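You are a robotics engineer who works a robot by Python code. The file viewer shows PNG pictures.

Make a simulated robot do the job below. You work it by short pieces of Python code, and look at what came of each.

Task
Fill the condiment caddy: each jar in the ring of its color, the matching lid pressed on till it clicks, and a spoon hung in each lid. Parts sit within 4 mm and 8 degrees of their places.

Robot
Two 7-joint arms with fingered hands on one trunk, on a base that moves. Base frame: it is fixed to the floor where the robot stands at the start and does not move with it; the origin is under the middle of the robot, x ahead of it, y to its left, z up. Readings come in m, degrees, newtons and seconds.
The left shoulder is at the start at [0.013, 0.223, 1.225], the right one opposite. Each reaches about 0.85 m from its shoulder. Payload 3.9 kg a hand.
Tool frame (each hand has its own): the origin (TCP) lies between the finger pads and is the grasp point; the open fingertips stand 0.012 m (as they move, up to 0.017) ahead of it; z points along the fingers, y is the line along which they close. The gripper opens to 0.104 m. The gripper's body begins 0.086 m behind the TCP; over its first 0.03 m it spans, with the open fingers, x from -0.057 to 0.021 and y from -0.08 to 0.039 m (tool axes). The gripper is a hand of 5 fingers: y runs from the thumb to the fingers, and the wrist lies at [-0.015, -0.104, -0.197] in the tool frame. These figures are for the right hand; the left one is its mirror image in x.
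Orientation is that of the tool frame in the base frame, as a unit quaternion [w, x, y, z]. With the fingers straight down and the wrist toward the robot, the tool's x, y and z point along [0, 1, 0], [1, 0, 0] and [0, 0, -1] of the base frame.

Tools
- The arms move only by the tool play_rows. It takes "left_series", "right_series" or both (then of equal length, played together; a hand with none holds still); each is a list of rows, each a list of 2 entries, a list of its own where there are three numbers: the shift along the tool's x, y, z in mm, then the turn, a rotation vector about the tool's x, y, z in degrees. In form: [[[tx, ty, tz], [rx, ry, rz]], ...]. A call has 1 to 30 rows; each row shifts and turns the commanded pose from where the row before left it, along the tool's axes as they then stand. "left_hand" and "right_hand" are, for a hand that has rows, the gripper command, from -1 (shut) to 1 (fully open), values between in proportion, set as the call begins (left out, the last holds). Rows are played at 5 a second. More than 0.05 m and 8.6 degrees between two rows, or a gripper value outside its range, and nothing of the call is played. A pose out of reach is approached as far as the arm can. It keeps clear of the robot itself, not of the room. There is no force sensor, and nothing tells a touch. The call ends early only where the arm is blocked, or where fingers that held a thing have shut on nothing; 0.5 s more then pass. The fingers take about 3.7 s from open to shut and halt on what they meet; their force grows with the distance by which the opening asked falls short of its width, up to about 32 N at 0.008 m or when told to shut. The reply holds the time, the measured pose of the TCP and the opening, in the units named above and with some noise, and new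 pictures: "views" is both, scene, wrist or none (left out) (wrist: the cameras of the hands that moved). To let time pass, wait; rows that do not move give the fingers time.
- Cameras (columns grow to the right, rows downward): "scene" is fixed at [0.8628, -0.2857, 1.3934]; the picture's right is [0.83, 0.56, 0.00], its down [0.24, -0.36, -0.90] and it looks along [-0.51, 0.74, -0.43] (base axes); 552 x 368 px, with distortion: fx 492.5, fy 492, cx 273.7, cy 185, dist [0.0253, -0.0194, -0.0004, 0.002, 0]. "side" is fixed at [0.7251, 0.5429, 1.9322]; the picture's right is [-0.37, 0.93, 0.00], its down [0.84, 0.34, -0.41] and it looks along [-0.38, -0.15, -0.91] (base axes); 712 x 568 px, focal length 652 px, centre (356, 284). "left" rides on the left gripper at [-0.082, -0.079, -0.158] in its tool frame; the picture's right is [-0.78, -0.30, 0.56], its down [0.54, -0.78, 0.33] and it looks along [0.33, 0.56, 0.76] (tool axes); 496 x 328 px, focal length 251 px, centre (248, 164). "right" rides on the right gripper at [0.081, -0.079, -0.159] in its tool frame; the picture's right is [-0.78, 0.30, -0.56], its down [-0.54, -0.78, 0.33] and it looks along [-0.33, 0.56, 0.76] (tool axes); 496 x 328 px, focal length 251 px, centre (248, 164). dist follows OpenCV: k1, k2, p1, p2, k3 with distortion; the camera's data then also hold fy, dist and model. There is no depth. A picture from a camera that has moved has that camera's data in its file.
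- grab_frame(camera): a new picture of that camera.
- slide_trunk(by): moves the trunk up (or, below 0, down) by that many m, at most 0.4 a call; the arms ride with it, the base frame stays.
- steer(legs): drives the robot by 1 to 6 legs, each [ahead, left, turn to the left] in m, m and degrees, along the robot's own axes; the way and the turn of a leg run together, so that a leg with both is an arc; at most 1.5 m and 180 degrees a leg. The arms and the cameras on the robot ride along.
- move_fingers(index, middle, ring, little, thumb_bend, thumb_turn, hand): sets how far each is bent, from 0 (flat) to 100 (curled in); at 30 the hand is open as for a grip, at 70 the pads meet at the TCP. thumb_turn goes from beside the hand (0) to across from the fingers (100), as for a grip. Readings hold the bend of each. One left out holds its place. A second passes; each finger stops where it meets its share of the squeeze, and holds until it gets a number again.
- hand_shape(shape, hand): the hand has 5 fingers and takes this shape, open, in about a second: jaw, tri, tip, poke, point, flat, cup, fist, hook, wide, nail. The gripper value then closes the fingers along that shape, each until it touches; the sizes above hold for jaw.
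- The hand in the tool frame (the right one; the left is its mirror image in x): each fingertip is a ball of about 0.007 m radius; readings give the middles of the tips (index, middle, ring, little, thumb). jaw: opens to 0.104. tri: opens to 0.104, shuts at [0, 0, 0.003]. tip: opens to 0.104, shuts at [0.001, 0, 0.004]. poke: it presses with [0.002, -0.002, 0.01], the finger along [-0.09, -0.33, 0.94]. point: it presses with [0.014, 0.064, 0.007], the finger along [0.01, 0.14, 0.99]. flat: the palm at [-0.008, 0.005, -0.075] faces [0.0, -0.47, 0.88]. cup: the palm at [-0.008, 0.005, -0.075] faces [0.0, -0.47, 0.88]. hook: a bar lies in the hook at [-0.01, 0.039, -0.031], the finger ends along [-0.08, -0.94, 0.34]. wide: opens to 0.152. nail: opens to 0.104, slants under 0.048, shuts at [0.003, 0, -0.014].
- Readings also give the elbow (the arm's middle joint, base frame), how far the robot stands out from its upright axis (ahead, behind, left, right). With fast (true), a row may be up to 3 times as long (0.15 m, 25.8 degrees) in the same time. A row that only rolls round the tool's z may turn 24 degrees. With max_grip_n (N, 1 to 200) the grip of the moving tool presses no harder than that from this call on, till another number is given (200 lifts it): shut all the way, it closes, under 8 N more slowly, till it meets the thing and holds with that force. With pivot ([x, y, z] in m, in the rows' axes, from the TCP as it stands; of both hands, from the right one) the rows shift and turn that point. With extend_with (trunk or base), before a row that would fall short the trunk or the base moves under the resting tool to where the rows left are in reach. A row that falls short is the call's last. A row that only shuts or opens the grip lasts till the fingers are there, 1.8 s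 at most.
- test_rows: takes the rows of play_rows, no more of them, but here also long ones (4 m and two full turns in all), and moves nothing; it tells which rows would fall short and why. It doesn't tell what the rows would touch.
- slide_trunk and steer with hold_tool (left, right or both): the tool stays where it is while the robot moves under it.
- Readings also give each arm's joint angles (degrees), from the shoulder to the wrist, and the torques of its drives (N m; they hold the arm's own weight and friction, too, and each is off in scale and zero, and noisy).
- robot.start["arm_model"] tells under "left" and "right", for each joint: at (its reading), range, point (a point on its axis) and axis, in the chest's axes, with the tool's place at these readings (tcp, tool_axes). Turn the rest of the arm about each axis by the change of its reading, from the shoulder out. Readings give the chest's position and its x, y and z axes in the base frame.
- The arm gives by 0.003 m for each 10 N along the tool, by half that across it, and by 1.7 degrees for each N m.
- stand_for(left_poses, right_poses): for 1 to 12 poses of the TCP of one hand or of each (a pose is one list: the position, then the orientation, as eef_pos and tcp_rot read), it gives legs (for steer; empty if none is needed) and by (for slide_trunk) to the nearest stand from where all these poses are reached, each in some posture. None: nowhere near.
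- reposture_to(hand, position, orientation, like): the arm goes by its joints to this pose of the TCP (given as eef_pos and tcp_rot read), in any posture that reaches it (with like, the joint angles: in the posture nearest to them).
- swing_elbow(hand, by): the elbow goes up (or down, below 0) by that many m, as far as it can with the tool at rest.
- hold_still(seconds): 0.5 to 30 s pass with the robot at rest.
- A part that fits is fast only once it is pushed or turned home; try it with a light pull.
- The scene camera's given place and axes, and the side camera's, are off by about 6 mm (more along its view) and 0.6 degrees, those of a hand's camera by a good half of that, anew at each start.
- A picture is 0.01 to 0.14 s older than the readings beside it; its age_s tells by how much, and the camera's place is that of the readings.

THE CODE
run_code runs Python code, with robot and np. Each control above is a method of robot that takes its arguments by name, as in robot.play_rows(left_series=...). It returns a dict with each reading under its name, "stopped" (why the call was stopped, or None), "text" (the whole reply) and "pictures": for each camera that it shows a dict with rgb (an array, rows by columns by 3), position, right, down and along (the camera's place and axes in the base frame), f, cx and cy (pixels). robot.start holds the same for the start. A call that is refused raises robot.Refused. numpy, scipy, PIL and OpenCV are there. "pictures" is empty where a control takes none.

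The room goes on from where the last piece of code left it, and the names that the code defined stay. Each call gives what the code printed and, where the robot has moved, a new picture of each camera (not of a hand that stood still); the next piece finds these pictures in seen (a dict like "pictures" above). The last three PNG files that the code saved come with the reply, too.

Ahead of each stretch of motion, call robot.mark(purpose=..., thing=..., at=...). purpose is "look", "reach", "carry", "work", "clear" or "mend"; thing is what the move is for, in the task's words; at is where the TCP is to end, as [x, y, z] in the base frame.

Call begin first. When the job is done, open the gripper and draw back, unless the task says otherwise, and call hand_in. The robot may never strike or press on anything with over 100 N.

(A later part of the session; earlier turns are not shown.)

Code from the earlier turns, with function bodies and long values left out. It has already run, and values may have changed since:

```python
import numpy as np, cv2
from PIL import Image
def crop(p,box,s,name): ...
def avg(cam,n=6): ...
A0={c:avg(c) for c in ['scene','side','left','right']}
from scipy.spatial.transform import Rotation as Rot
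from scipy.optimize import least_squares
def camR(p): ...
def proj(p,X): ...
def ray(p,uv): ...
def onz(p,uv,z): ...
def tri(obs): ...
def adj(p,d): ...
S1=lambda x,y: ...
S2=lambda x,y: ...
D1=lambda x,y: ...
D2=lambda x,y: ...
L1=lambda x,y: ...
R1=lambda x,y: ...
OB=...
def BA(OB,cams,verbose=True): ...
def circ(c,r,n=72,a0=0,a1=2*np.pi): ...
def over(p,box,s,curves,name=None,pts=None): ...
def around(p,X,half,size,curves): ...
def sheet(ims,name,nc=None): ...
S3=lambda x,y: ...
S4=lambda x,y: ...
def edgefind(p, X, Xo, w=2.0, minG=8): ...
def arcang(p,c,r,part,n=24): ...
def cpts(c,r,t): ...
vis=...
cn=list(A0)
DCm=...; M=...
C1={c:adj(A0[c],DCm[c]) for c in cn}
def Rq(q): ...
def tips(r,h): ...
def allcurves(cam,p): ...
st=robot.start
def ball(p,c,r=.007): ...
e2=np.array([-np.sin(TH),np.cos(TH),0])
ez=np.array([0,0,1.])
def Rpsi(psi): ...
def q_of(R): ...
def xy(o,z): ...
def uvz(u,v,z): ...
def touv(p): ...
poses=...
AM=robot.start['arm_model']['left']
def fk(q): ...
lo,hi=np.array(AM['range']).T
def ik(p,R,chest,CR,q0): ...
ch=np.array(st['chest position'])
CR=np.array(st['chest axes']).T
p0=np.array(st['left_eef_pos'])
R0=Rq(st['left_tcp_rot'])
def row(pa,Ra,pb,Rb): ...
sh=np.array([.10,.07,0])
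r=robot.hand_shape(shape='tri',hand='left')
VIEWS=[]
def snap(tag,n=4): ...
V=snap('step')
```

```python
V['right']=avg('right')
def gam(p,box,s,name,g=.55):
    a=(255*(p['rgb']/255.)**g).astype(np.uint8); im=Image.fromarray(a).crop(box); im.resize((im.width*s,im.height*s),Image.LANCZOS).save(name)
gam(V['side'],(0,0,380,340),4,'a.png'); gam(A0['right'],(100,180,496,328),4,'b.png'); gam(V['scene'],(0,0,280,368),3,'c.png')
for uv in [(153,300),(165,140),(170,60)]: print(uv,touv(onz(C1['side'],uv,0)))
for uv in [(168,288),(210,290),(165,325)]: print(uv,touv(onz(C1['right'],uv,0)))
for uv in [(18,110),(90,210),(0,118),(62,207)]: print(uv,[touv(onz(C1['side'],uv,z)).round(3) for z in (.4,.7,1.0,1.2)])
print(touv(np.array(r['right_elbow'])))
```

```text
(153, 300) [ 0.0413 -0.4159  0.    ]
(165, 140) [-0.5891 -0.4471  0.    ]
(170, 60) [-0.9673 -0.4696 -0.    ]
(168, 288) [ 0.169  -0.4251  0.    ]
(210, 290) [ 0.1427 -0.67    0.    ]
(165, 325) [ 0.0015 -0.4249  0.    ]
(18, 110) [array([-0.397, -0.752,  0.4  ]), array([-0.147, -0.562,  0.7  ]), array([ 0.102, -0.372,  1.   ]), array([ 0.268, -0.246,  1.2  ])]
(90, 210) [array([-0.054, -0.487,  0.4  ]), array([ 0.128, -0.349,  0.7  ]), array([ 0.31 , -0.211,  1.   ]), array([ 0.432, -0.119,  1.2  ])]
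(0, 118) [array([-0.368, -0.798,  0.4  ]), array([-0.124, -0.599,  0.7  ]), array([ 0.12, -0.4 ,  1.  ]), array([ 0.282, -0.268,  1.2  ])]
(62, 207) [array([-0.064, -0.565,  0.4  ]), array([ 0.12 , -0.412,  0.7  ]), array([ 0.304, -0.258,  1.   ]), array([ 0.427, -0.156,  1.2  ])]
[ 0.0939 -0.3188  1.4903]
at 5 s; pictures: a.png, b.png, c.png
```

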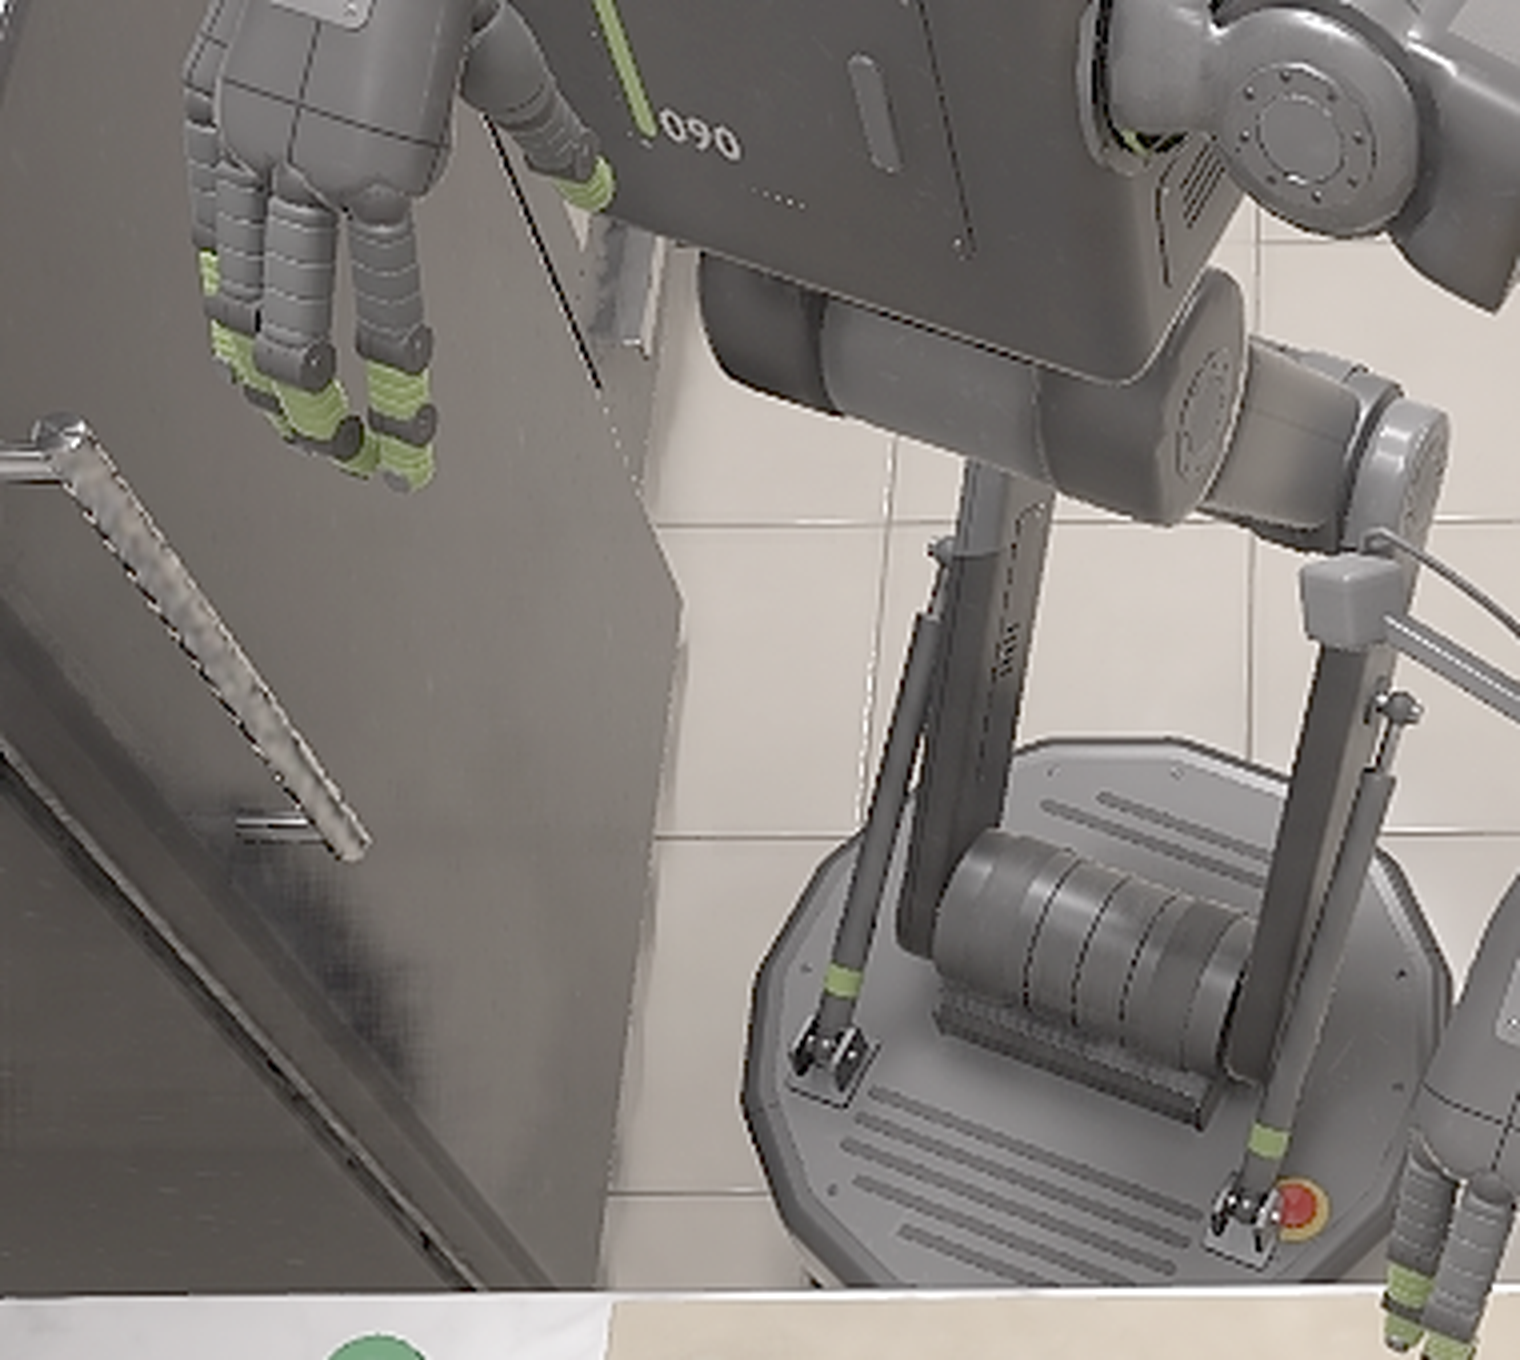

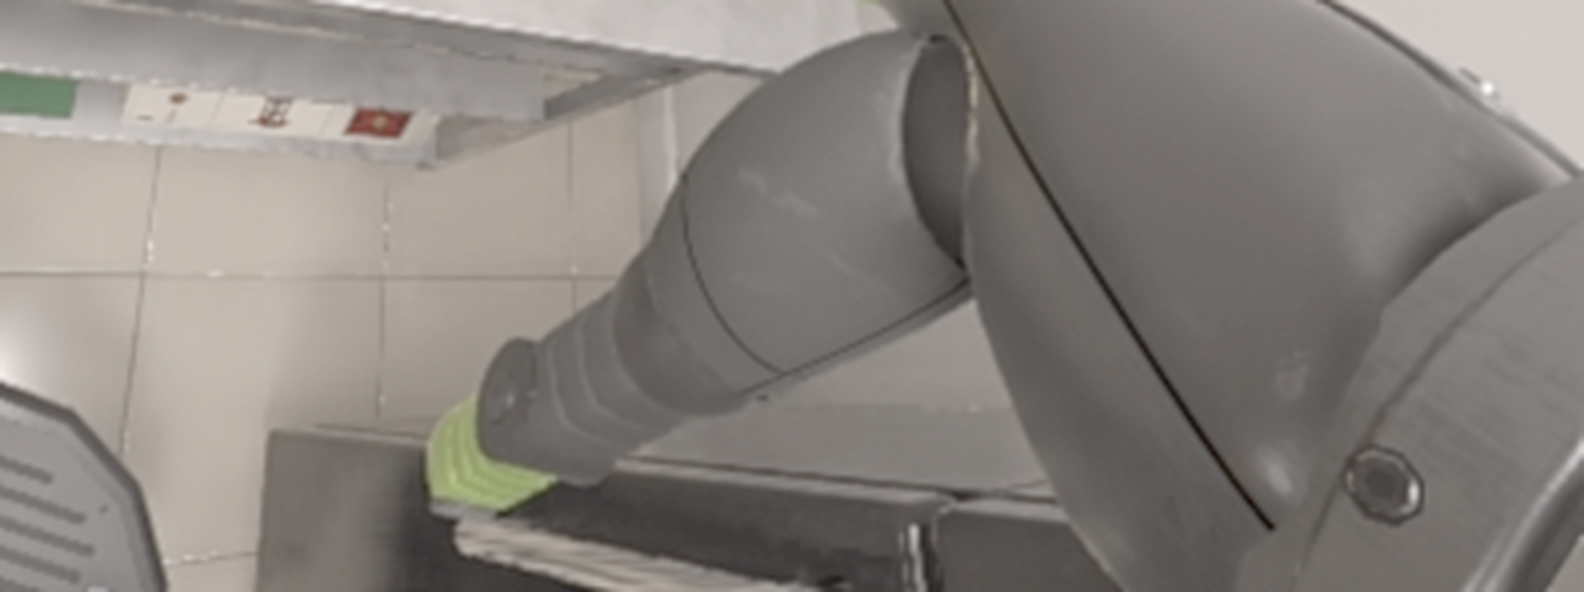

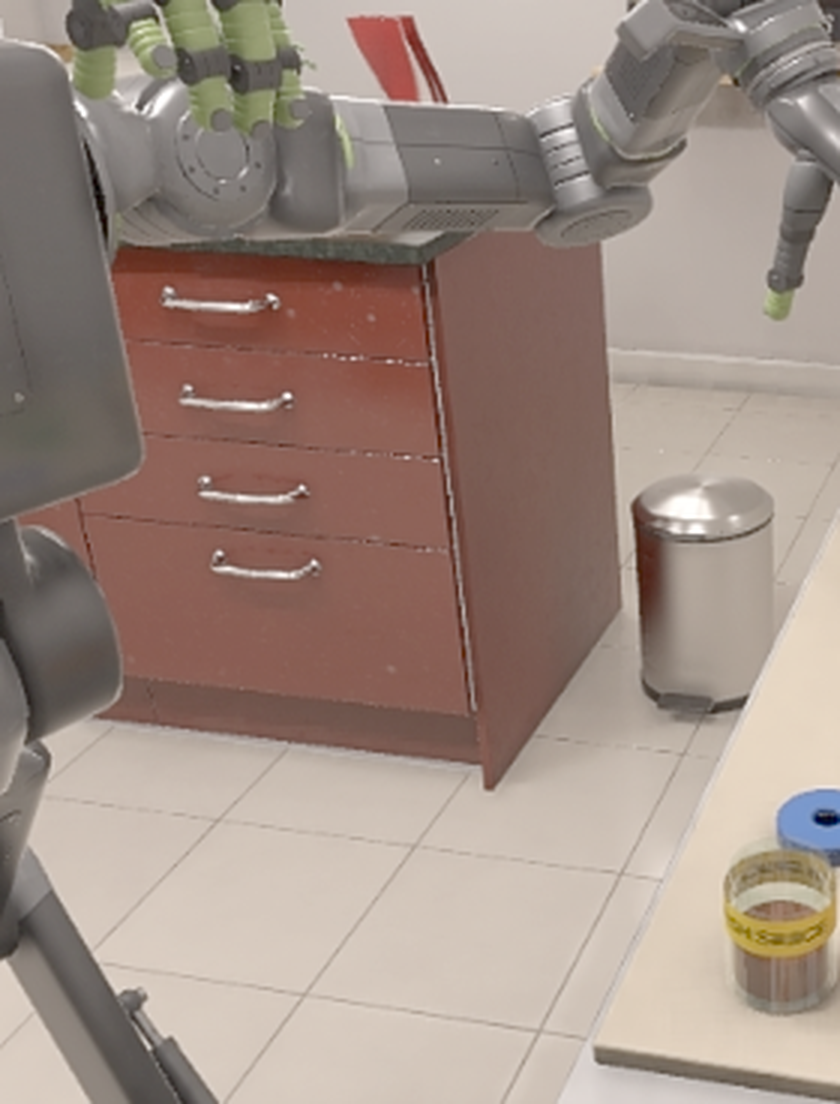

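```python
robot.mark(purpose='mend',thing='green jar',at=list(np.array(r['left_eef_pos'])+[.059,.117,0]))
r=robot.steer(legs=[[-0.036,0.072,0],[0.095,0.045,0]]); print(r['text'])
V=snap('step2'); V['right']=avg('right')
```

```text
time: 7.3
left_eef_pos: [0.4523, 0.5509, 1.1363]
left_tcp_rot: [0.001, 0.708, 0.706, 0.0]
left_grip_width: 0.1021
left_shape: tri
left_bend: [31.0, 30.0, 95.0, 96.0, 30.0, 97.0]
left_fingertips: [[-0.0087, 0.0581, 0.0023], [0.0088, 0.0593, 0.0045], [0.0247, -0.0079, -0.0551], [0.0364, -0.0079, -0.0617], [-0.0008, -0.0598, 0.0026]]
left_joint angles: [11.5, 78.5, 20.0, 118.6, 77.8, -89.2, 24.2]
left_joint torques: [5.3, 13.29, 6.02, -0.05, -0.41, 0.68, -0.09]
left_elbow: [0.1191, 0.6708, 1.1681]
right_eef_pos: [0.3694, 0.1785, 1.3073]
right_tcp_rot: [0.001, 0.709, 0.706, 0.002]
right_grip_width: 0.1035
right_shape: jaw
right_bend: [30.0, 30.0, 30.0, 30.0, 30.0, 97.0]
right_fingertips: [[0.0063, 0.0579, 0.0022], [-0.0101, 0.0591, 0.0039], [-0.0282, 0.0586, 0.0], [-0.0436, 0.0572, -0.0188], [0.0, -0.0593, 0.0031]]
right_joint angles: [145.2, 11.0, -86.9, 103.4, -71.9, 92.2, -86.6]
right_joint torques: [9.49, 2.85, 4.76, -5.12, -0.47, -0.11, 0.08]
right_elbow: [0.2725, -0.1396, 1.4901]
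trunk travel left (down, up): [-0.339, 0.052]
robot x, y, heading: [0.0726, 0.1276, -0.1]
stands out: [0.455, 0.343, 0.618, 0.315]
chest position: [0.0447, 0.1267, 1.2249]
chest axes: [[0.9999, -0.0028, -0.011], [0.0028, 1.0, -0.0017], [0.011, 0.0017, 0.9999]]
at 7 s; pictures: scene, right, left, side
```

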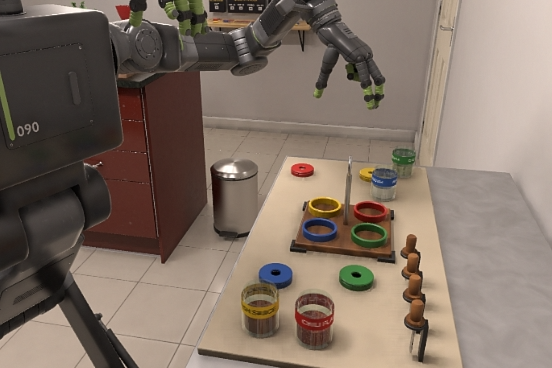

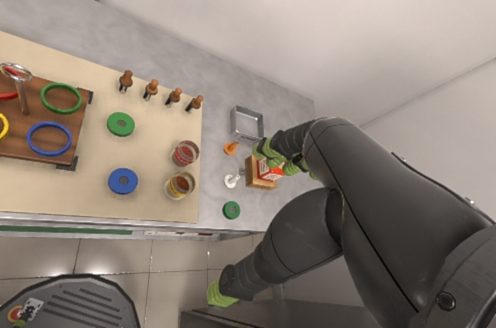

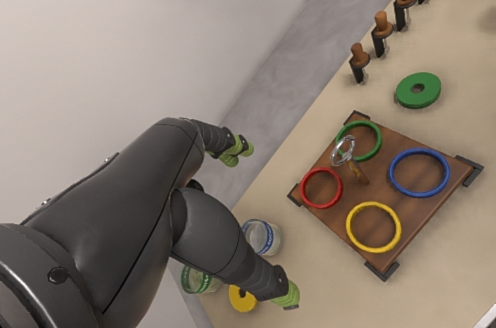

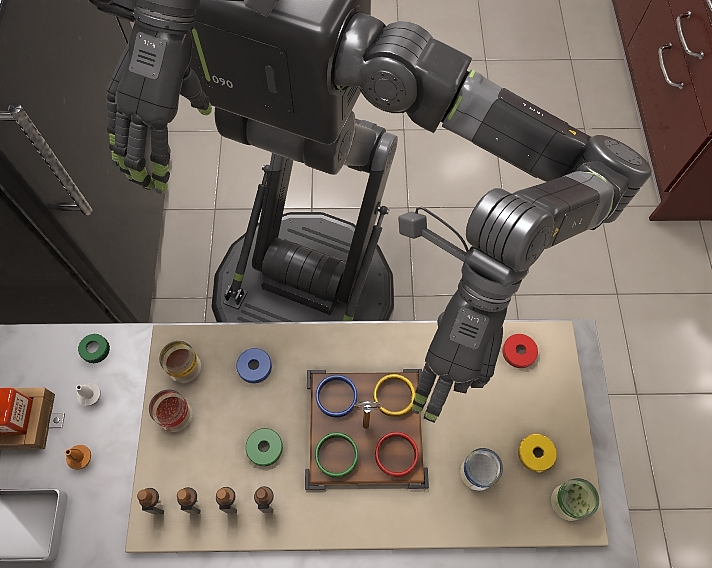

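```python
def arcs_for(o,cam):
    if o[0]=='l': return [(o,'zlt','rl','far'),(o,'zlb','rl','near'),(o,'zlt','rh','near')]
    if o[0]=='r': return [(o,'zrt','rro','far'),(o,'zrb','rro','near'),(o,'zrt','rri','near'),(o,'zrb','rri','far')]
    if o[0]=='j': return [(o,'zbt','rb','far'),(o,'zbb','rb','near')]+([(o,'zbt','rb','near')] if cam!='side' else [])
    if o[0]=='s': return [(o,'zs','rs','far')]
FV=[(c,A0[c],vis[c]) for c in cn]
FV+=[('left',VIEWS[0]['left'],'lB lG lY rB rG rY rR jR s2 s3 s4'),('left',VIEWS[1]['left'],'lG rB rG rY rR s3 s4 jB'),('right',VIEWS[1]['right'],'lB lG rB rG jY jR s1 s2 s3 s4')]
DV={}
from scipy.sparse import lil_matrix
def bigfit(ws=(2,1.5,1.2),verbose=True):
    global M,DCm,DV
    hv=[i for i,f in enumerate(FV) if f[0] in('left','right')]
    for i in hv: DV.setdefault(i,np.zeros(6))
    def cams(dc,dv): return [adj(p,dc[c]+(dv[i] if i in dv else 0)) for i,(c,p,_) in enumerate(FV)]
    for w in ws:
        cc=cams(DCm,DV); E=[]; keys=list(M); ki={k:j for j,k in enumerate(keys)}
        for i,(c,p,v) in enumerate(FV):
            I=[];T=[]
            for o in v.split():
                for o_,z,r_,part in arcs_for(o,c):
                    t=arcang(cc[i],[M[o+'x'],M[o+'y']],M[r_],part,6 if M[r_]<.012 else 16)
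                    T+=list(t); I+=[[ki[o+'x'],ki[o+'y'],ki[z],ki[r_]]]*len(t)
            I=np.array(I);T=np.array(T); mv=np.array([M[k] for k in keys]); U=lambda T:np.stack([np.cos(T),np.sin(T),0*T],1)
            e,n,ok=edgefind(cc[i],mv[I[:,:3]]+mv[I[:,3:]]*U(T),mv[I[:,:3]]+mv[I[:,3:]]*U(T+.01),w)
            E.append((I[ok],U(T[ok]),e[ok],n[ok]))
        nh=len(hv)
        def un(v): return dict(zip(cn,v[:24].reshape(4,6))),dict(zip(hv,v[24:24+6*nh].reshape(-1,6))),v[24+6*nh:]
        def res(v):
            dc,dv,mv=un(v); cc=cams(dc,dv); out=[]
            for p,(I,Uv,e,n) in zip(cc,E):
                x=((proj(p,mv[I[:,:3]]+mv[I[:,3:]]*Uv)-e)*n).sum(1)/.35; out.append(np.sign(x)*np.sqrt(np.log1p(x*x))*.5)
            for nme in ['bc_nr','bc_fr','bc_nl','bc_fl']:
                for c,uv in OB[nme].items(): out.append((proj(cc[cn.index(c)],[mv[ki[nme+'x']],mv[ki[nme+'y']],mv[ki['zb']]])[0]-uv)/.6)
            for c in cn:
                k=1 if c in('scene','side') else .55
                out+=[dc[c][:3]/(np.array([.0035,.0035,.006])*k),dc[c][3:]/(np.radians(.35)*k)]
            for i in hv: out+=[dv[i][:3]/.0006,dv[i][3:]/np.radians(.12)]
            return np.concatenate(out)
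        s=least_squares(res,np.r_[np.concatenate([DCm[c] for c in cn]),np.concatenate([DV[i] for i in hv]),[M[k] for k in keys]],x_scale=.001,max_nfev=12)
        DCm,DV,mv=un(s.x); M=dict(zip(keys,mv))
    if verbose:
        sd=np.sqrt(np.diag(np.linalg.pinv(s.jac.T@s.jac)))[24+6*nh:]
        for c in cn: print(c,(DCm[c][:3]*1000).round(1),np.degrees(DCm[c][3:]).round(2))
        for i in hv: print(i,(DV[i][:3]*1000).round(1),np.degrees(DV[i][3:]).round(2))
        print(s.cost,' '.join(f'{k}={v:.4f}({e*1000:.1f})' for (k,v),e in zip(M.items(),sd) if k[:2]!='bc'))
bigfit((2.5,2,1.5,1.2))
def cal(V,c): return adj(V[c],DCm[c])
post=np.mean([xy('r'+k,0) for k in 'BGYR'],0); print(post,touv(post))
t=np.linspace(0,2*np.pi,40); loop=post+ez*1.035+.018*(np.outer(np.cos(t),e2)+np.outer(np.sin(t),ez))
sheet([around(cal(V,c),post+ez*1.03,.04,400,[loop]) for c in ['scene','side','left','right']],'a.png')
crop(V['scene'],(290,0,410,120),8,'b.png'); crop(V['left'],(160,200,320,328),7,'c.png')
```

```text
scene [-4.7  0.  -7.4] [-0.02  0.06 -0.31]
side [-0.6 -2.6  1.7] [ 0.25  0.14 -0.32]
left [-1.2 -1.4  1.6] [-0.02 -0.26 -0.14]
right [-1.9 -0.2  0.7] [-0.01  0.05  0.09]
2 [-0.1 -0.4  0. ] [ 0.11 -0.05  0.01]
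3 [-0.1 -0.1  0.1] [ 0.02  0.01 -0.  ]
4 [ 0.1  0.2 -0.3] [-0.01  0.05 -0.05]
5 [-0.1  0.2  0.3] [-0.11 -0.09 -0.02]
6 [-0.   0.1 -0.1] [-0.02  0.01  0.04]
166.1295322069765 zlt=0.9076(2.5) zlb=0.8953(2.6) rl=0.0280(0.2) rh=0.0084(0.2) zrt=0.9257(2.5) zrb=0.9111(2.5) rro=0.0322(0.2) rri=0.0286(0.1) zbt=0.9501(2.4) zbb=0.9303(2.4) rb=0.0271(0.1) zs=0.9855(2.3) rs=0.0074(0.2) lBx=0.4838(1.7) lBy=0.2682(1.5) lGx=0.5969(1.9) lGy=0.3406(1.6) lRx=0.2932(2.0) lRy=0.6655(2.4) lYx=0.4443(2.0) lYy=0.7369(2.6) rBx=0.4834(1.7) rBy=0.4152(1.6) rGx=0.5680(1.9) rGy=0.4510(1.7) rYx=0.4476(1.7) rYy=0.4996(1.8) rRx=0.5323(1.9) rRy=0.5352(1.9) jYx=0.5287(1.7) jYy=0.1623(1.6) jRx=0.6043(1.9) jRy=0.1868(1.5) jBx=0.5060(1.9) jBy=0.6612(2.3) jGx=0.4951(2.0) jGy=0.8025(2.8) s1x=0.7306(2.2) s1y=0.2291(1.7) s2x=0.7092(2.2) s2y=0.2796(1.6) s3x=0.6880(2.1) s3y=0.3300(1.6) s4x=0.6665(2.1) s4y=0.3804(1.6) zb=0.8928(2.7)
[0.5078 0.4753 0.    ] [0.6527 0.2403 0.    ]
at 7 s; pictures: a.png, b.png, c.png
```

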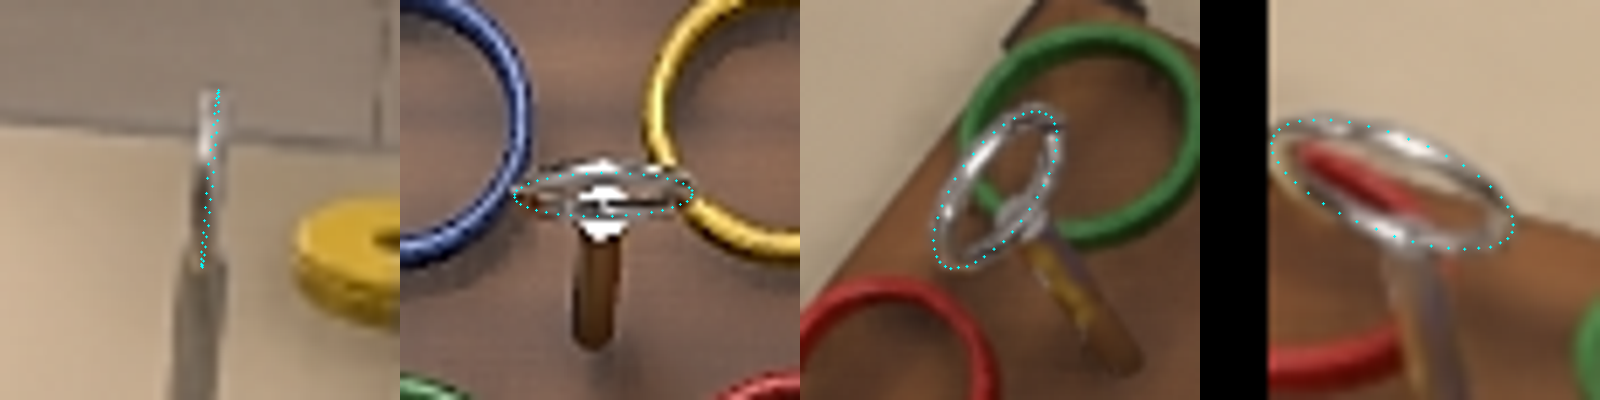

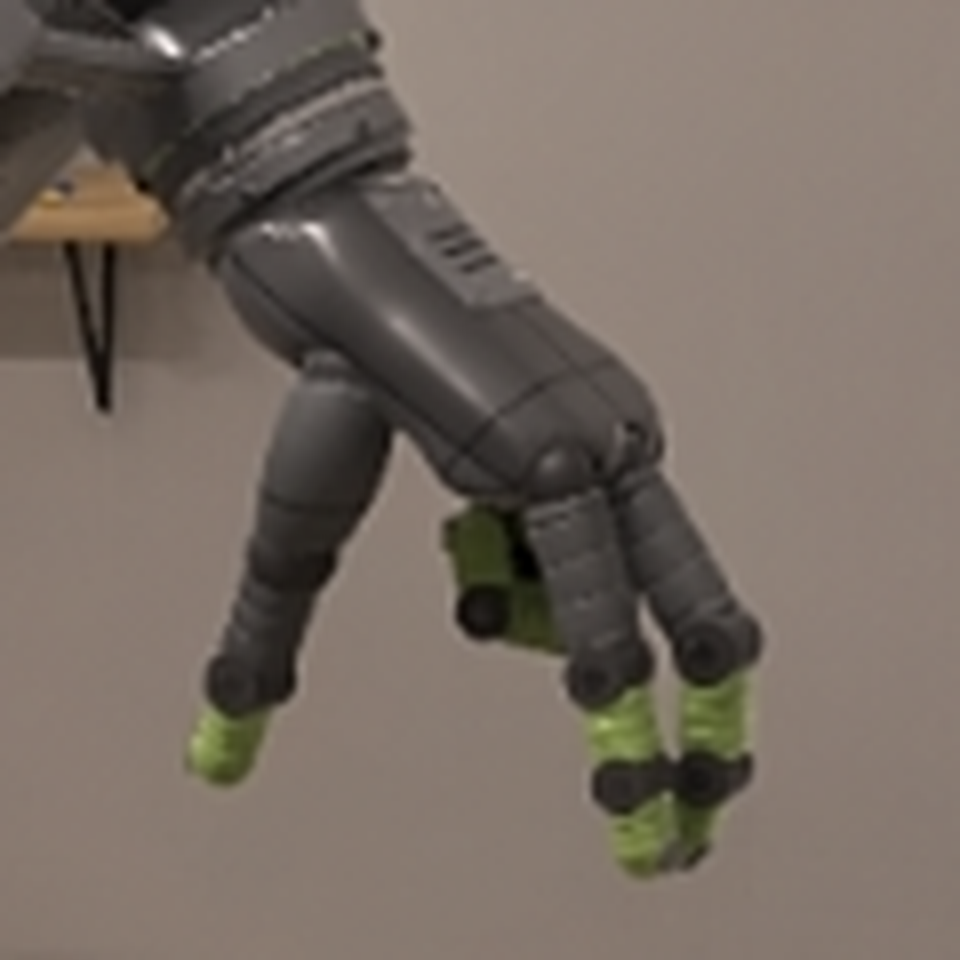

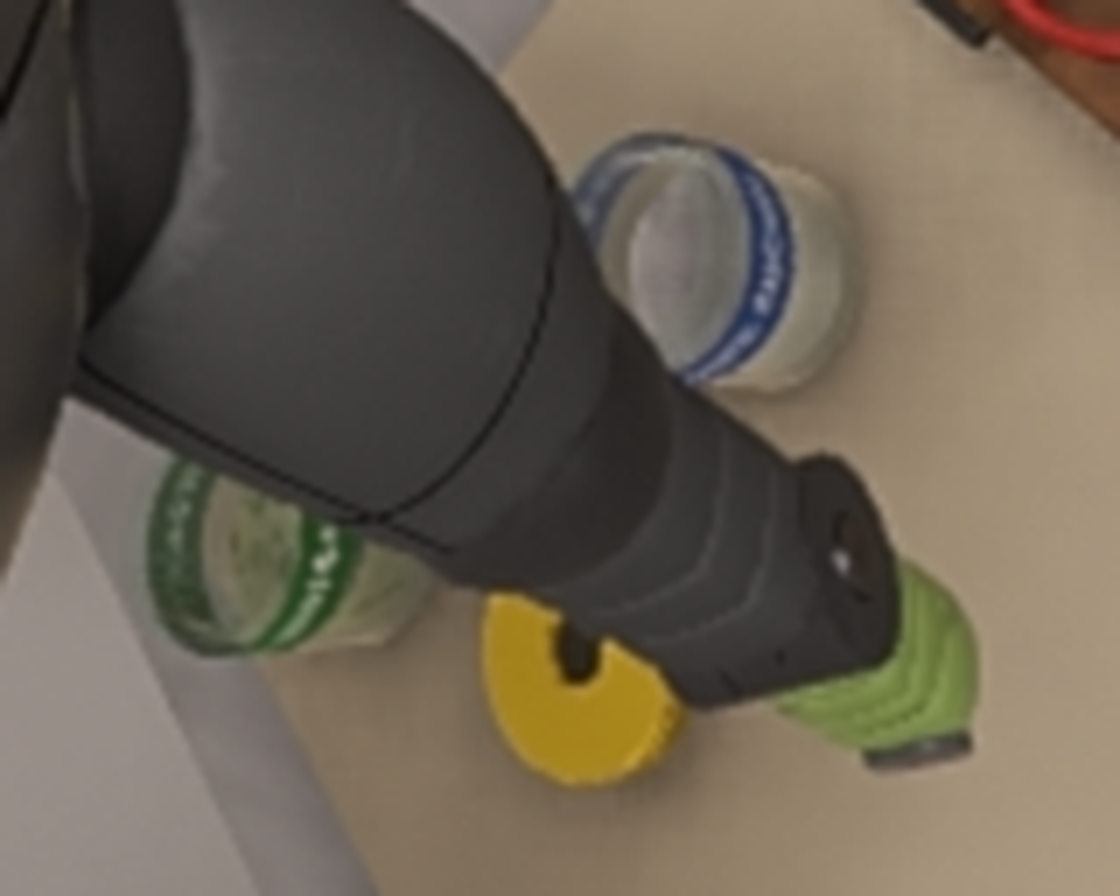

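```python
from scipy.spatial.transform import Slerp
from scipy.ndimage import gaussian_filter1d
def meas(r): return np.array(r['left_eef_pos']),Rq(r['left_tcp_rot'])
cmd=list(meas(r))
def plan(wps,R1=None,step=.035,rstep=6.5,rnd=.02,acc=.012,rwin=(0,1),start=None):
    p0,R0=start or cmd; R1=R0 if R1 is None else R1
    W=np.array([p0]+[np.array(w) for w in wps]); d=np.r_[0,np.cumsum(np.linalg.norm(np.diff(W,axis=0),axis=1))]
    L=max(d[-1],1e-6); n=max(3,int(L/.001)); s=np.linspace(0,L,n); Q=np.stack([np.interp(s,d,W[:,i]) for i in range(3)],1)
    if len(W)>2 and rnd>0:
        k=min(n-1,int(4*rnd/.001)); E=np.r_[2*Q[0]-Q[k:0:-1],Q,2*Q[-1]-Q[-2:-k-2:-1]]; Q=gaussian_filter1d(E,rnd/.001*.6,axis=0)[k:k+n]
        Q[0]=W[0];Q[-1]=W[-1]
    s=np.r_[0,np.cumsum(np.linalg.norm(np.diff(Q,axis=0),axis=1))]; L=max(s[-1],1e-9)
    rv=Rot.from_matrix(R0.T@R1).as_rotvec(); ang=np.degrees(np.linalg.norm(rv))
    for N in range(1,80):
        i=np.arange(N); v=np.minimum(np.minimum(i+.7,N-i-.3)*acc,step); f=np.cumsum(v)/v.sum()
        g=np.clip((f-rwin[0])/(rwin[1]-rwin[0]),0,1)
        if v.sum()>=L and np.diff(np.r_[0,g]).max()*ang<=rstep: break
    return [(np.array([np.interp(a*L,s,Q[:,i]) for i in range(3)]),R0@Rot.from_rotvec(rv*b).as_matrix()) for a,b in zip(f,g)]
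def rows_of(P):
    out=[]; a=cmd
    for b in P: out.append(row(a[0],a[1],b[0],b[1])); a=b
    return out
def gval(w): return float(np.clip(2*w/.104-1,-1,1))
LOG=[]
def show():
    p,R=meas(r); e=(p-cmd[0])*1000; er=np.degrees(Rot.from_matrix(R@cmd[1].T).as_rotvec())
    print(f"t={r['time']} stop={r['stopped']} p={p} err={e.round(1)} rot={er.round(2)} w={r['left_grip_width']} elbow={touv(np.array(r['left_elbow'])).round(2)}\n  q={r['left_joint angles']} tq={r['left_joint torques']}\n  tips={[r['left_fingertips'][i] for i in (0,1,4)]} chestz={r['chest position'][2]}")
def play(P,w=None,force=None,quiet=False):
    global r,cmd
    kw={}
    if w is not None: kw['left_hand']=gval(w)
    if force: kw['max_grip_n']=force
    rows=rows_of(P); assert len(rows)<=30,len(rows)
    t=robot.test_rows(left_series=rows)['text']
    if not t.startswith('every row'): raise Exception(t)
    r=robot.play_rows(left_series=rows,**kw); cmd=[P[-1][0].copy(),P[-1][1].copy()]; LOG.append((cmd[0].copy(),cmd[1].copy(),r))
    if not quiet: show()
    if r['stopped']:
        print(r['text'][-400:]); cmd=list(meas(r)); raise Exception('stopped')
def go(wps,R1=None,w=None,force=None,**k): play(plan(wps,R1,**k),w,force)
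def grip(w,force=None): play([tuple(cmd)],w,force)
robot.mark(purpose='reach',thing='green jar',at=list(xy('jG',.954)))
go([xy('jG',1.04)-.02*e2,xy('jG',.995)],Rpsi(15),w=.082)
V=snap('hoverG')
def jarcv(c,zb): return [circ([c[0],c[1],zb+.0573],M['rb']),circ([c[0],c[1],zb+.0375],M['rb']),circ([c[0],c[1],zb+.065],.026),circ([c[0],c[1],zb],.026)]
sheet([around(cal(V,c),xy('jG',.94),.07,600,jarcv(xy('jG',0),M['zb'])) for c in ['scene','side','left']],'a.png')
```

```text
t=10.8 stop=None p=[0.4946 0.8023 0.9958] err=[-0.5 -0.2  0.8] rot=[-0.21  0.1  -0.2 ] w=0.0831 elbow=[0.37 0.56 1.12]
  q=[10.0, 70.6, 10.5, 79.2, 51.8, -71.4, 24.2] tq=[6.93, 17.31, 6.4, 2.78, -0.29, 0.74, -0.08]
  tips=[[-0.0093, 0.0476, 0.0039], [0.0091, 0.048, 0.0042], [0.0004, -0.049, 0.0032]] chestz=1.2243
at 11 s; pictures: scene, left, side, a.png
```

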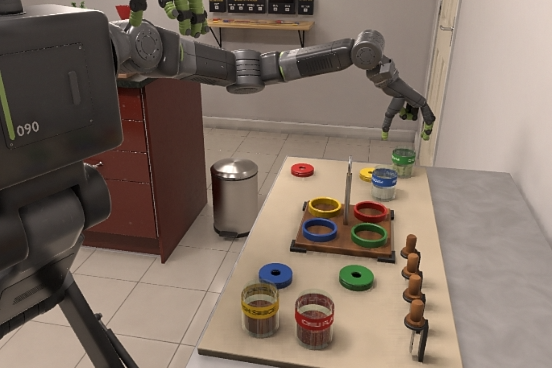

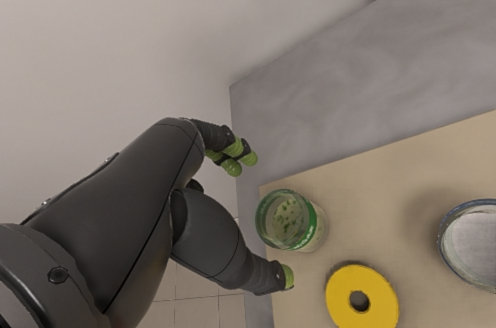

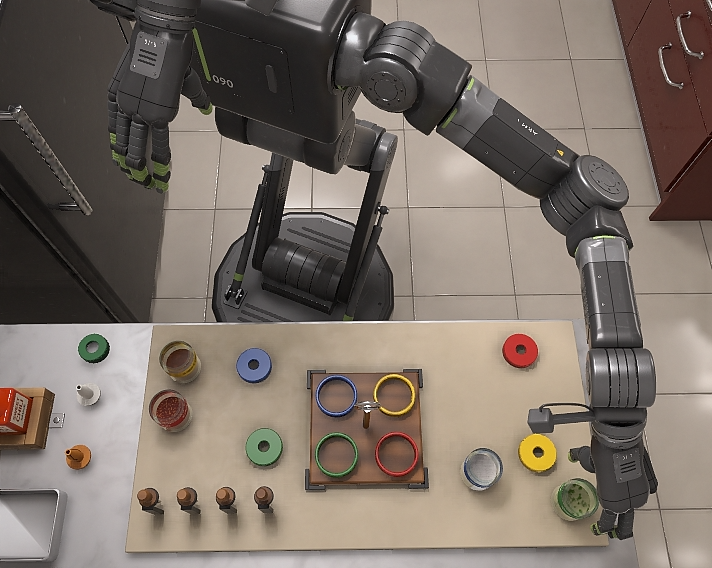

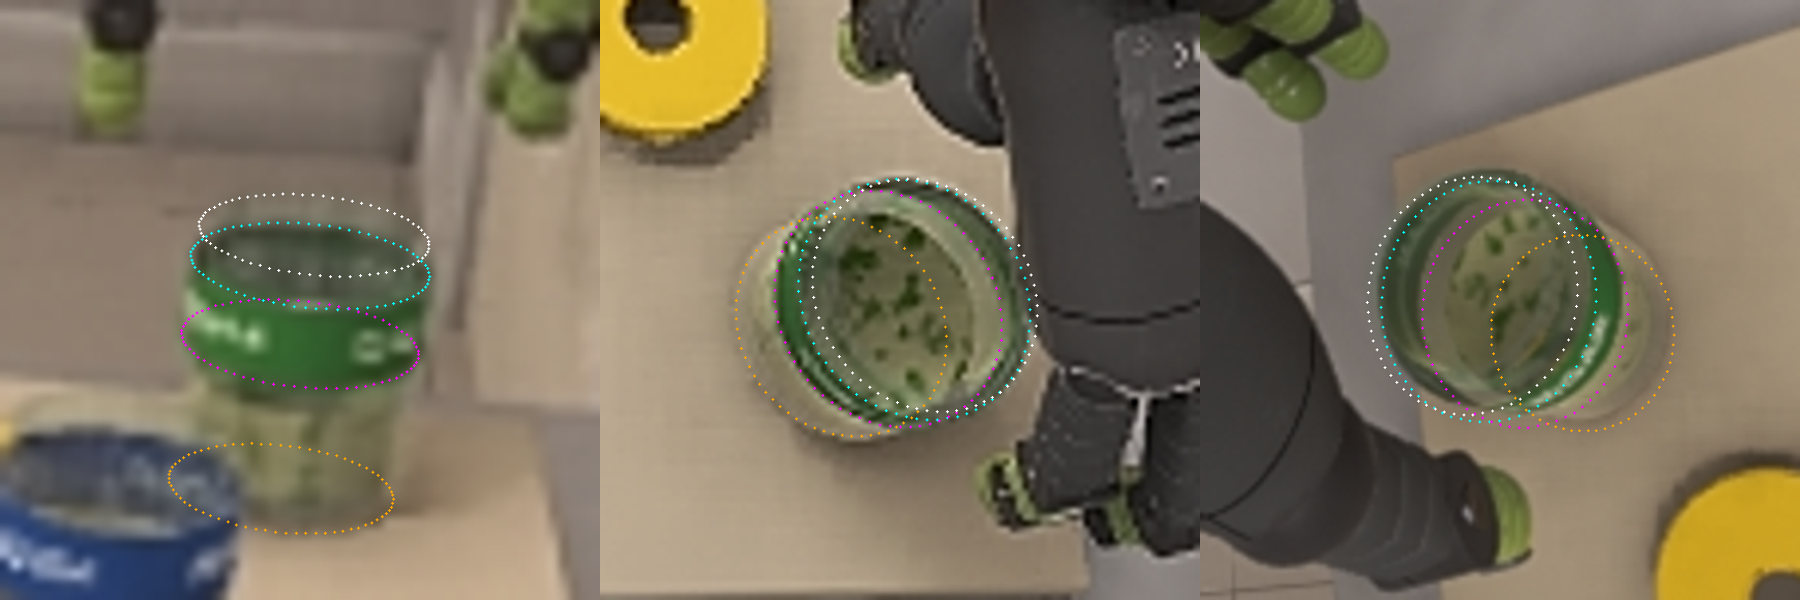

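```python
FV.append(('left',V['left'],'jG lY jB')); bigfit((4,3,2,1.5))
sheet([around(cal(V,'left'),xy('jG',.94),.05,600,jarcv(xy('jG',0),M['zb'])),around(cal(V,'left'),xy('lY',.9),.05,600,[circ(xy('lY',M['zlt']),M['rl']),circ(xy('lY',M['zlb']),M['rl']),circ(xy('lY',M['zlt']),M['rh'],24),circ(xy('lY',M['zlb']),M['rh'],24)])],'a.png')
```

```text
scene [-4.9  1.4 -6.7] [ 0.02  0.15 -0.28]
side [-0.7 -1.3 -0.4] [ 0.24  0.26 -0.25]
left [-1.6 -0.6  2. ] [-0.06 -0.33 -0.06]
right [-1.9 -1.1  0. ] [-0.1  -0.05  0.14]
2 [ 0.1 -0.5  0.1] [ 0.1  -0.07  0.  ]
3 [-0.2 -0.1  0.1] [-0.02 -0.01 -0.  ]
4 [ 0.1  0.1 -0.1] [ 0.01  0.04 -0.04]
5 [-0.3  0.1  0.2] [-0.07 -0.1   0.04]
6 [-0.   0.  -0.1] [-0.02 -0.01  0.06]
7 [-0.1  0.2 -0.1] [-0.07  0.01 -0.03]
261.66375776956903 zlt=0.9061(2.1) zlb=0.8936(2.1) rl=0.0280(0.1) rh=0.0085(0.2) zrt=0.9223(2.0) zrb=0.9068(2.1) rro=0.0290(0.1) rri=0.0320(0.1) zbt=0.9485(2.0) zbb=0.9288(2.0) rb=0.0271(0.1) zs=0.9842(2.0) rs=0.0074(0.2) lBx=0.4839(1.4) lBy=0.2697(1.3) lGx=0.5972(1.6) lGy=0.3421(1.3) lRx=0.2935(1.3) lRy=0.6687(1.2) lYx=0.4450(1.4) lYy=0.7403(1.3) rBx=0.4829(1.4) rBy=0.4170(1.1) rGx=0.5677(1.5) rGy=0.4526(1.2) rYx=0.4486(1.3) rYy=0.5058(1.1) rRx=0.5319(1.4) rRy=0.5372(1.1) jYx=0.5289(1.5) jYy=0.1634(1.4) jRx=0.6045(1.6) jRy=0.1879(1.4) jBx=0.5069(1.4) jBy=0.6637(1.2) jGx=0.4964(1.4) jGy=0.8057(1.4) s1x=0.7311(1.9) s1y=0.2301(1.6) s2x=0.7097(1.9) s2y=0.2808(1.4) s3x=0.6885(1.8) s3y=0.3311(1.4) s4x=0.6670(1.7) s4y=0.3818(1.3) zb=0.8909(2.2)
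at 11 s; pictures: a.png
```

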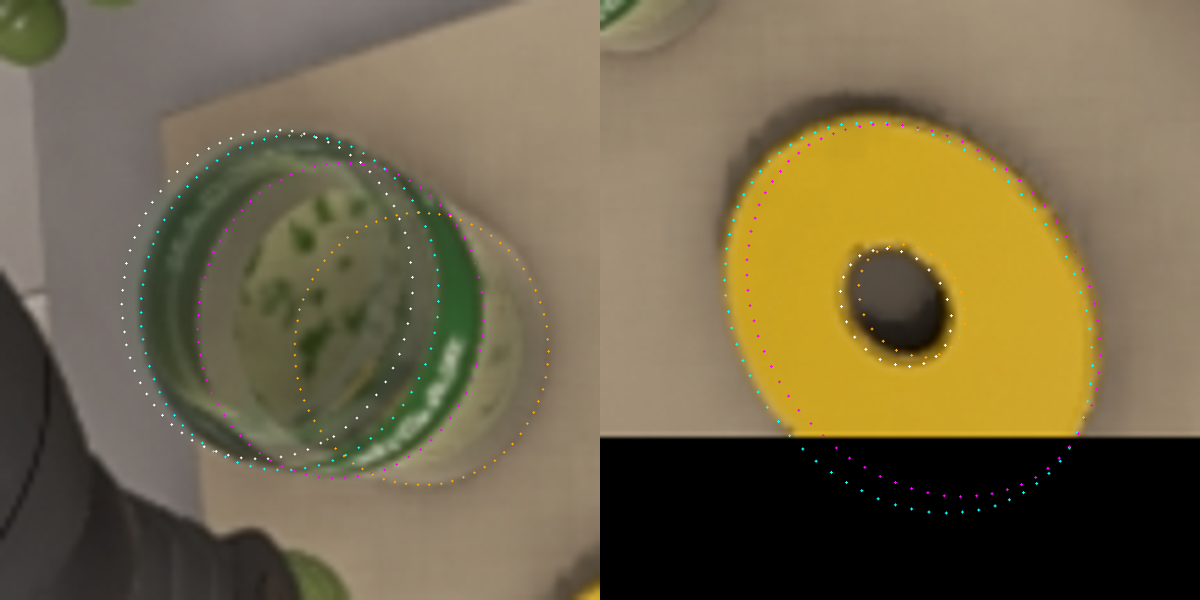

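```python
M.update(rro=.0322,rri=.0286,zrt=.9242,zrb=.9096,rYx=.4478,rYy=.5016,rBx=.4836,rBy=.4170,rGx=.5683,rGy=.4528,rRx=.5327,rRy=.5373)
bigfit((1.5,1.5,1.2))
sheet([around(cal(V,'left'),xy('jG',.94),.05,600,jarcv(xy('jG',0),M['zb'])),around(cal(V,'left'),xy('jG',.94),.05,600,[]),around(cal(V,'left'),xy('jB',.94),.05,600,jarcv(xy('jB',0),M['zb']))],'a.png')
```

```text
scene [-4.5  1.  -9.2] [-0.03  0.13 -0.3 ]
side [-0.5 -1.8 -1.5] [ 0.22  0.24 -0.28]
left [-2.1 -0.3  2.2] [-0.03 -0.28 -0.1 ]
right [-2.3 -0.3  0.2] [-0.02  0.02  0.13]
2 [-0.1 -0.5  0. ] [ 0.11 -0.04  0.02]
3 [-0.2 -0.   0.1] [-0.    0.02 -0.  ]
4 [ 0.1  0.1 -0.2] [ 0.    0.05 -0.04]
5 [-0.3  0.1  0.4] [-0.08 -0.14  0.  ]
6 [-0.1  0.  -0.1] [-0.   -0.01  0.05]
7 [-0.   0.2 -0.1] [-0.04  0.02 -0.02]
174.19672277694204 zlt=0.9054(2.1) zlb=0.8930(2.1) rl=0.0281(0.1) rh=0.0084(0.2) zrt=0.9234(2.0) zrb=0.9089(2.0) rro=0.0324(0.1) rri=0.0287(0.1) zbt=0.9481(2.0) zbb=0.9283(2.0) rb=0.0272(0.1) zs=0.9838(2.0) rs=0.0074(0.2) lBx=0.4843(1.4) lBy=0.2694(1.3) lGx=0.5980(1.6) lGy=0.3421(1.3) lRx=0.2933(1.3) lRy=0.6689(1.2) lYx=0.4451(1.4) lYy=0.7406(1.3) rBx=0.4841(1.4) rBy=0.4171(1.1) rGx=0.5691(1.5) rGy=0.4531(1.2) rYx=0.4482(1.3) rYy=0.5020(1.1) rRx=0.5333(1.4) rRy=0.5378(1.1) jYx=0.5293(1.5) jYy=0.1631(1.4) jRx=0.6052(1.6) jRy=0.1876(1.4) jBx=0.5071(1.4) jBy=0.6643(1.2) jGx=0.4964(1.4) jGy=0.8062(1.4) s1x=0.7321(1.9) s1y=0.2300(1.6) s2x=0.7106(1.9) s2y=0.2807(1.5) s3x=0.6894(1.8) s3y=0.3313(1.4) s4x=0.6679(1.7) s4y=0.3820(1.3) zb=0.8905(2.2)
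at 11 s; pictures: a.png
```

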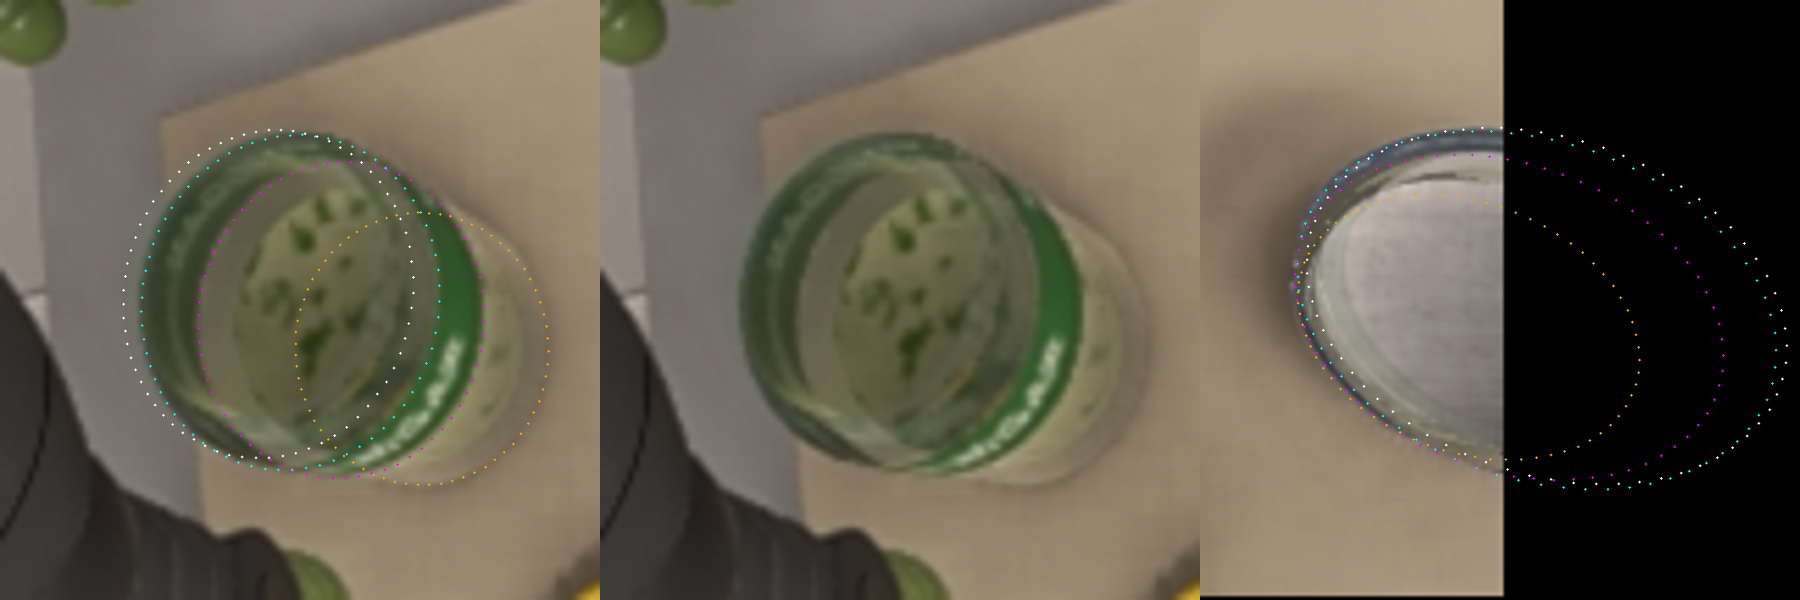

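```python
go([xy('jG',.947)],acc=.010)
grip(0,force=15)
V=snap('gripG')
sheet([around(cal(V,c),xy('jG',.94),.07,600,jarcv(xy('jG',0),M['zb'])) for c in ['scene','side','left']],'a.png')
```

```text
t=12.1 stop=None p=[0.4948 0.8045 0.9479] err=[-1.6 -1.7  0.9] rot=[-0.21  0.1  -0.2 ] w=0.0831 elbow=[0.36 0.55 1.1 ]
  q=[8.0, 66.9, 9.4, 76.5, 49.3, -66.0, 23.2] tq=[6.72, 16.76, 5.98, 3.38, -0.33, 0.8, -0.03]
  tips=[[-0.0093, 0.0476, 0.0039], [0.0091, 0.048, 0.0042], [0.0004, -0.049, 0.0032]] chestz=1.2243
t=14.4 stop=None p=[0.4945 0.8059 0.9476] err=[-1.9 -0.3  0.6] rot=[-0.21  0.1  -0.2 ] w=0.0441 elbow=[0.36 0.55 1.1 ]
  q=[7.9, 66.8, 9.5, 76.6, 49.2, -66.0, 23.3] tq=[6.54, 16.66, 6.67, 3.57, -0.31, 0.9, -0.01]
  tips=[[-0.009, 0.0268, 0.0043], [0.0088, 0.0267, 0.0037], [-0.0001, -0.0345, 0.0027]] chestz=1.2243
at 14 s; pictures: scene, left, side, a.png
```

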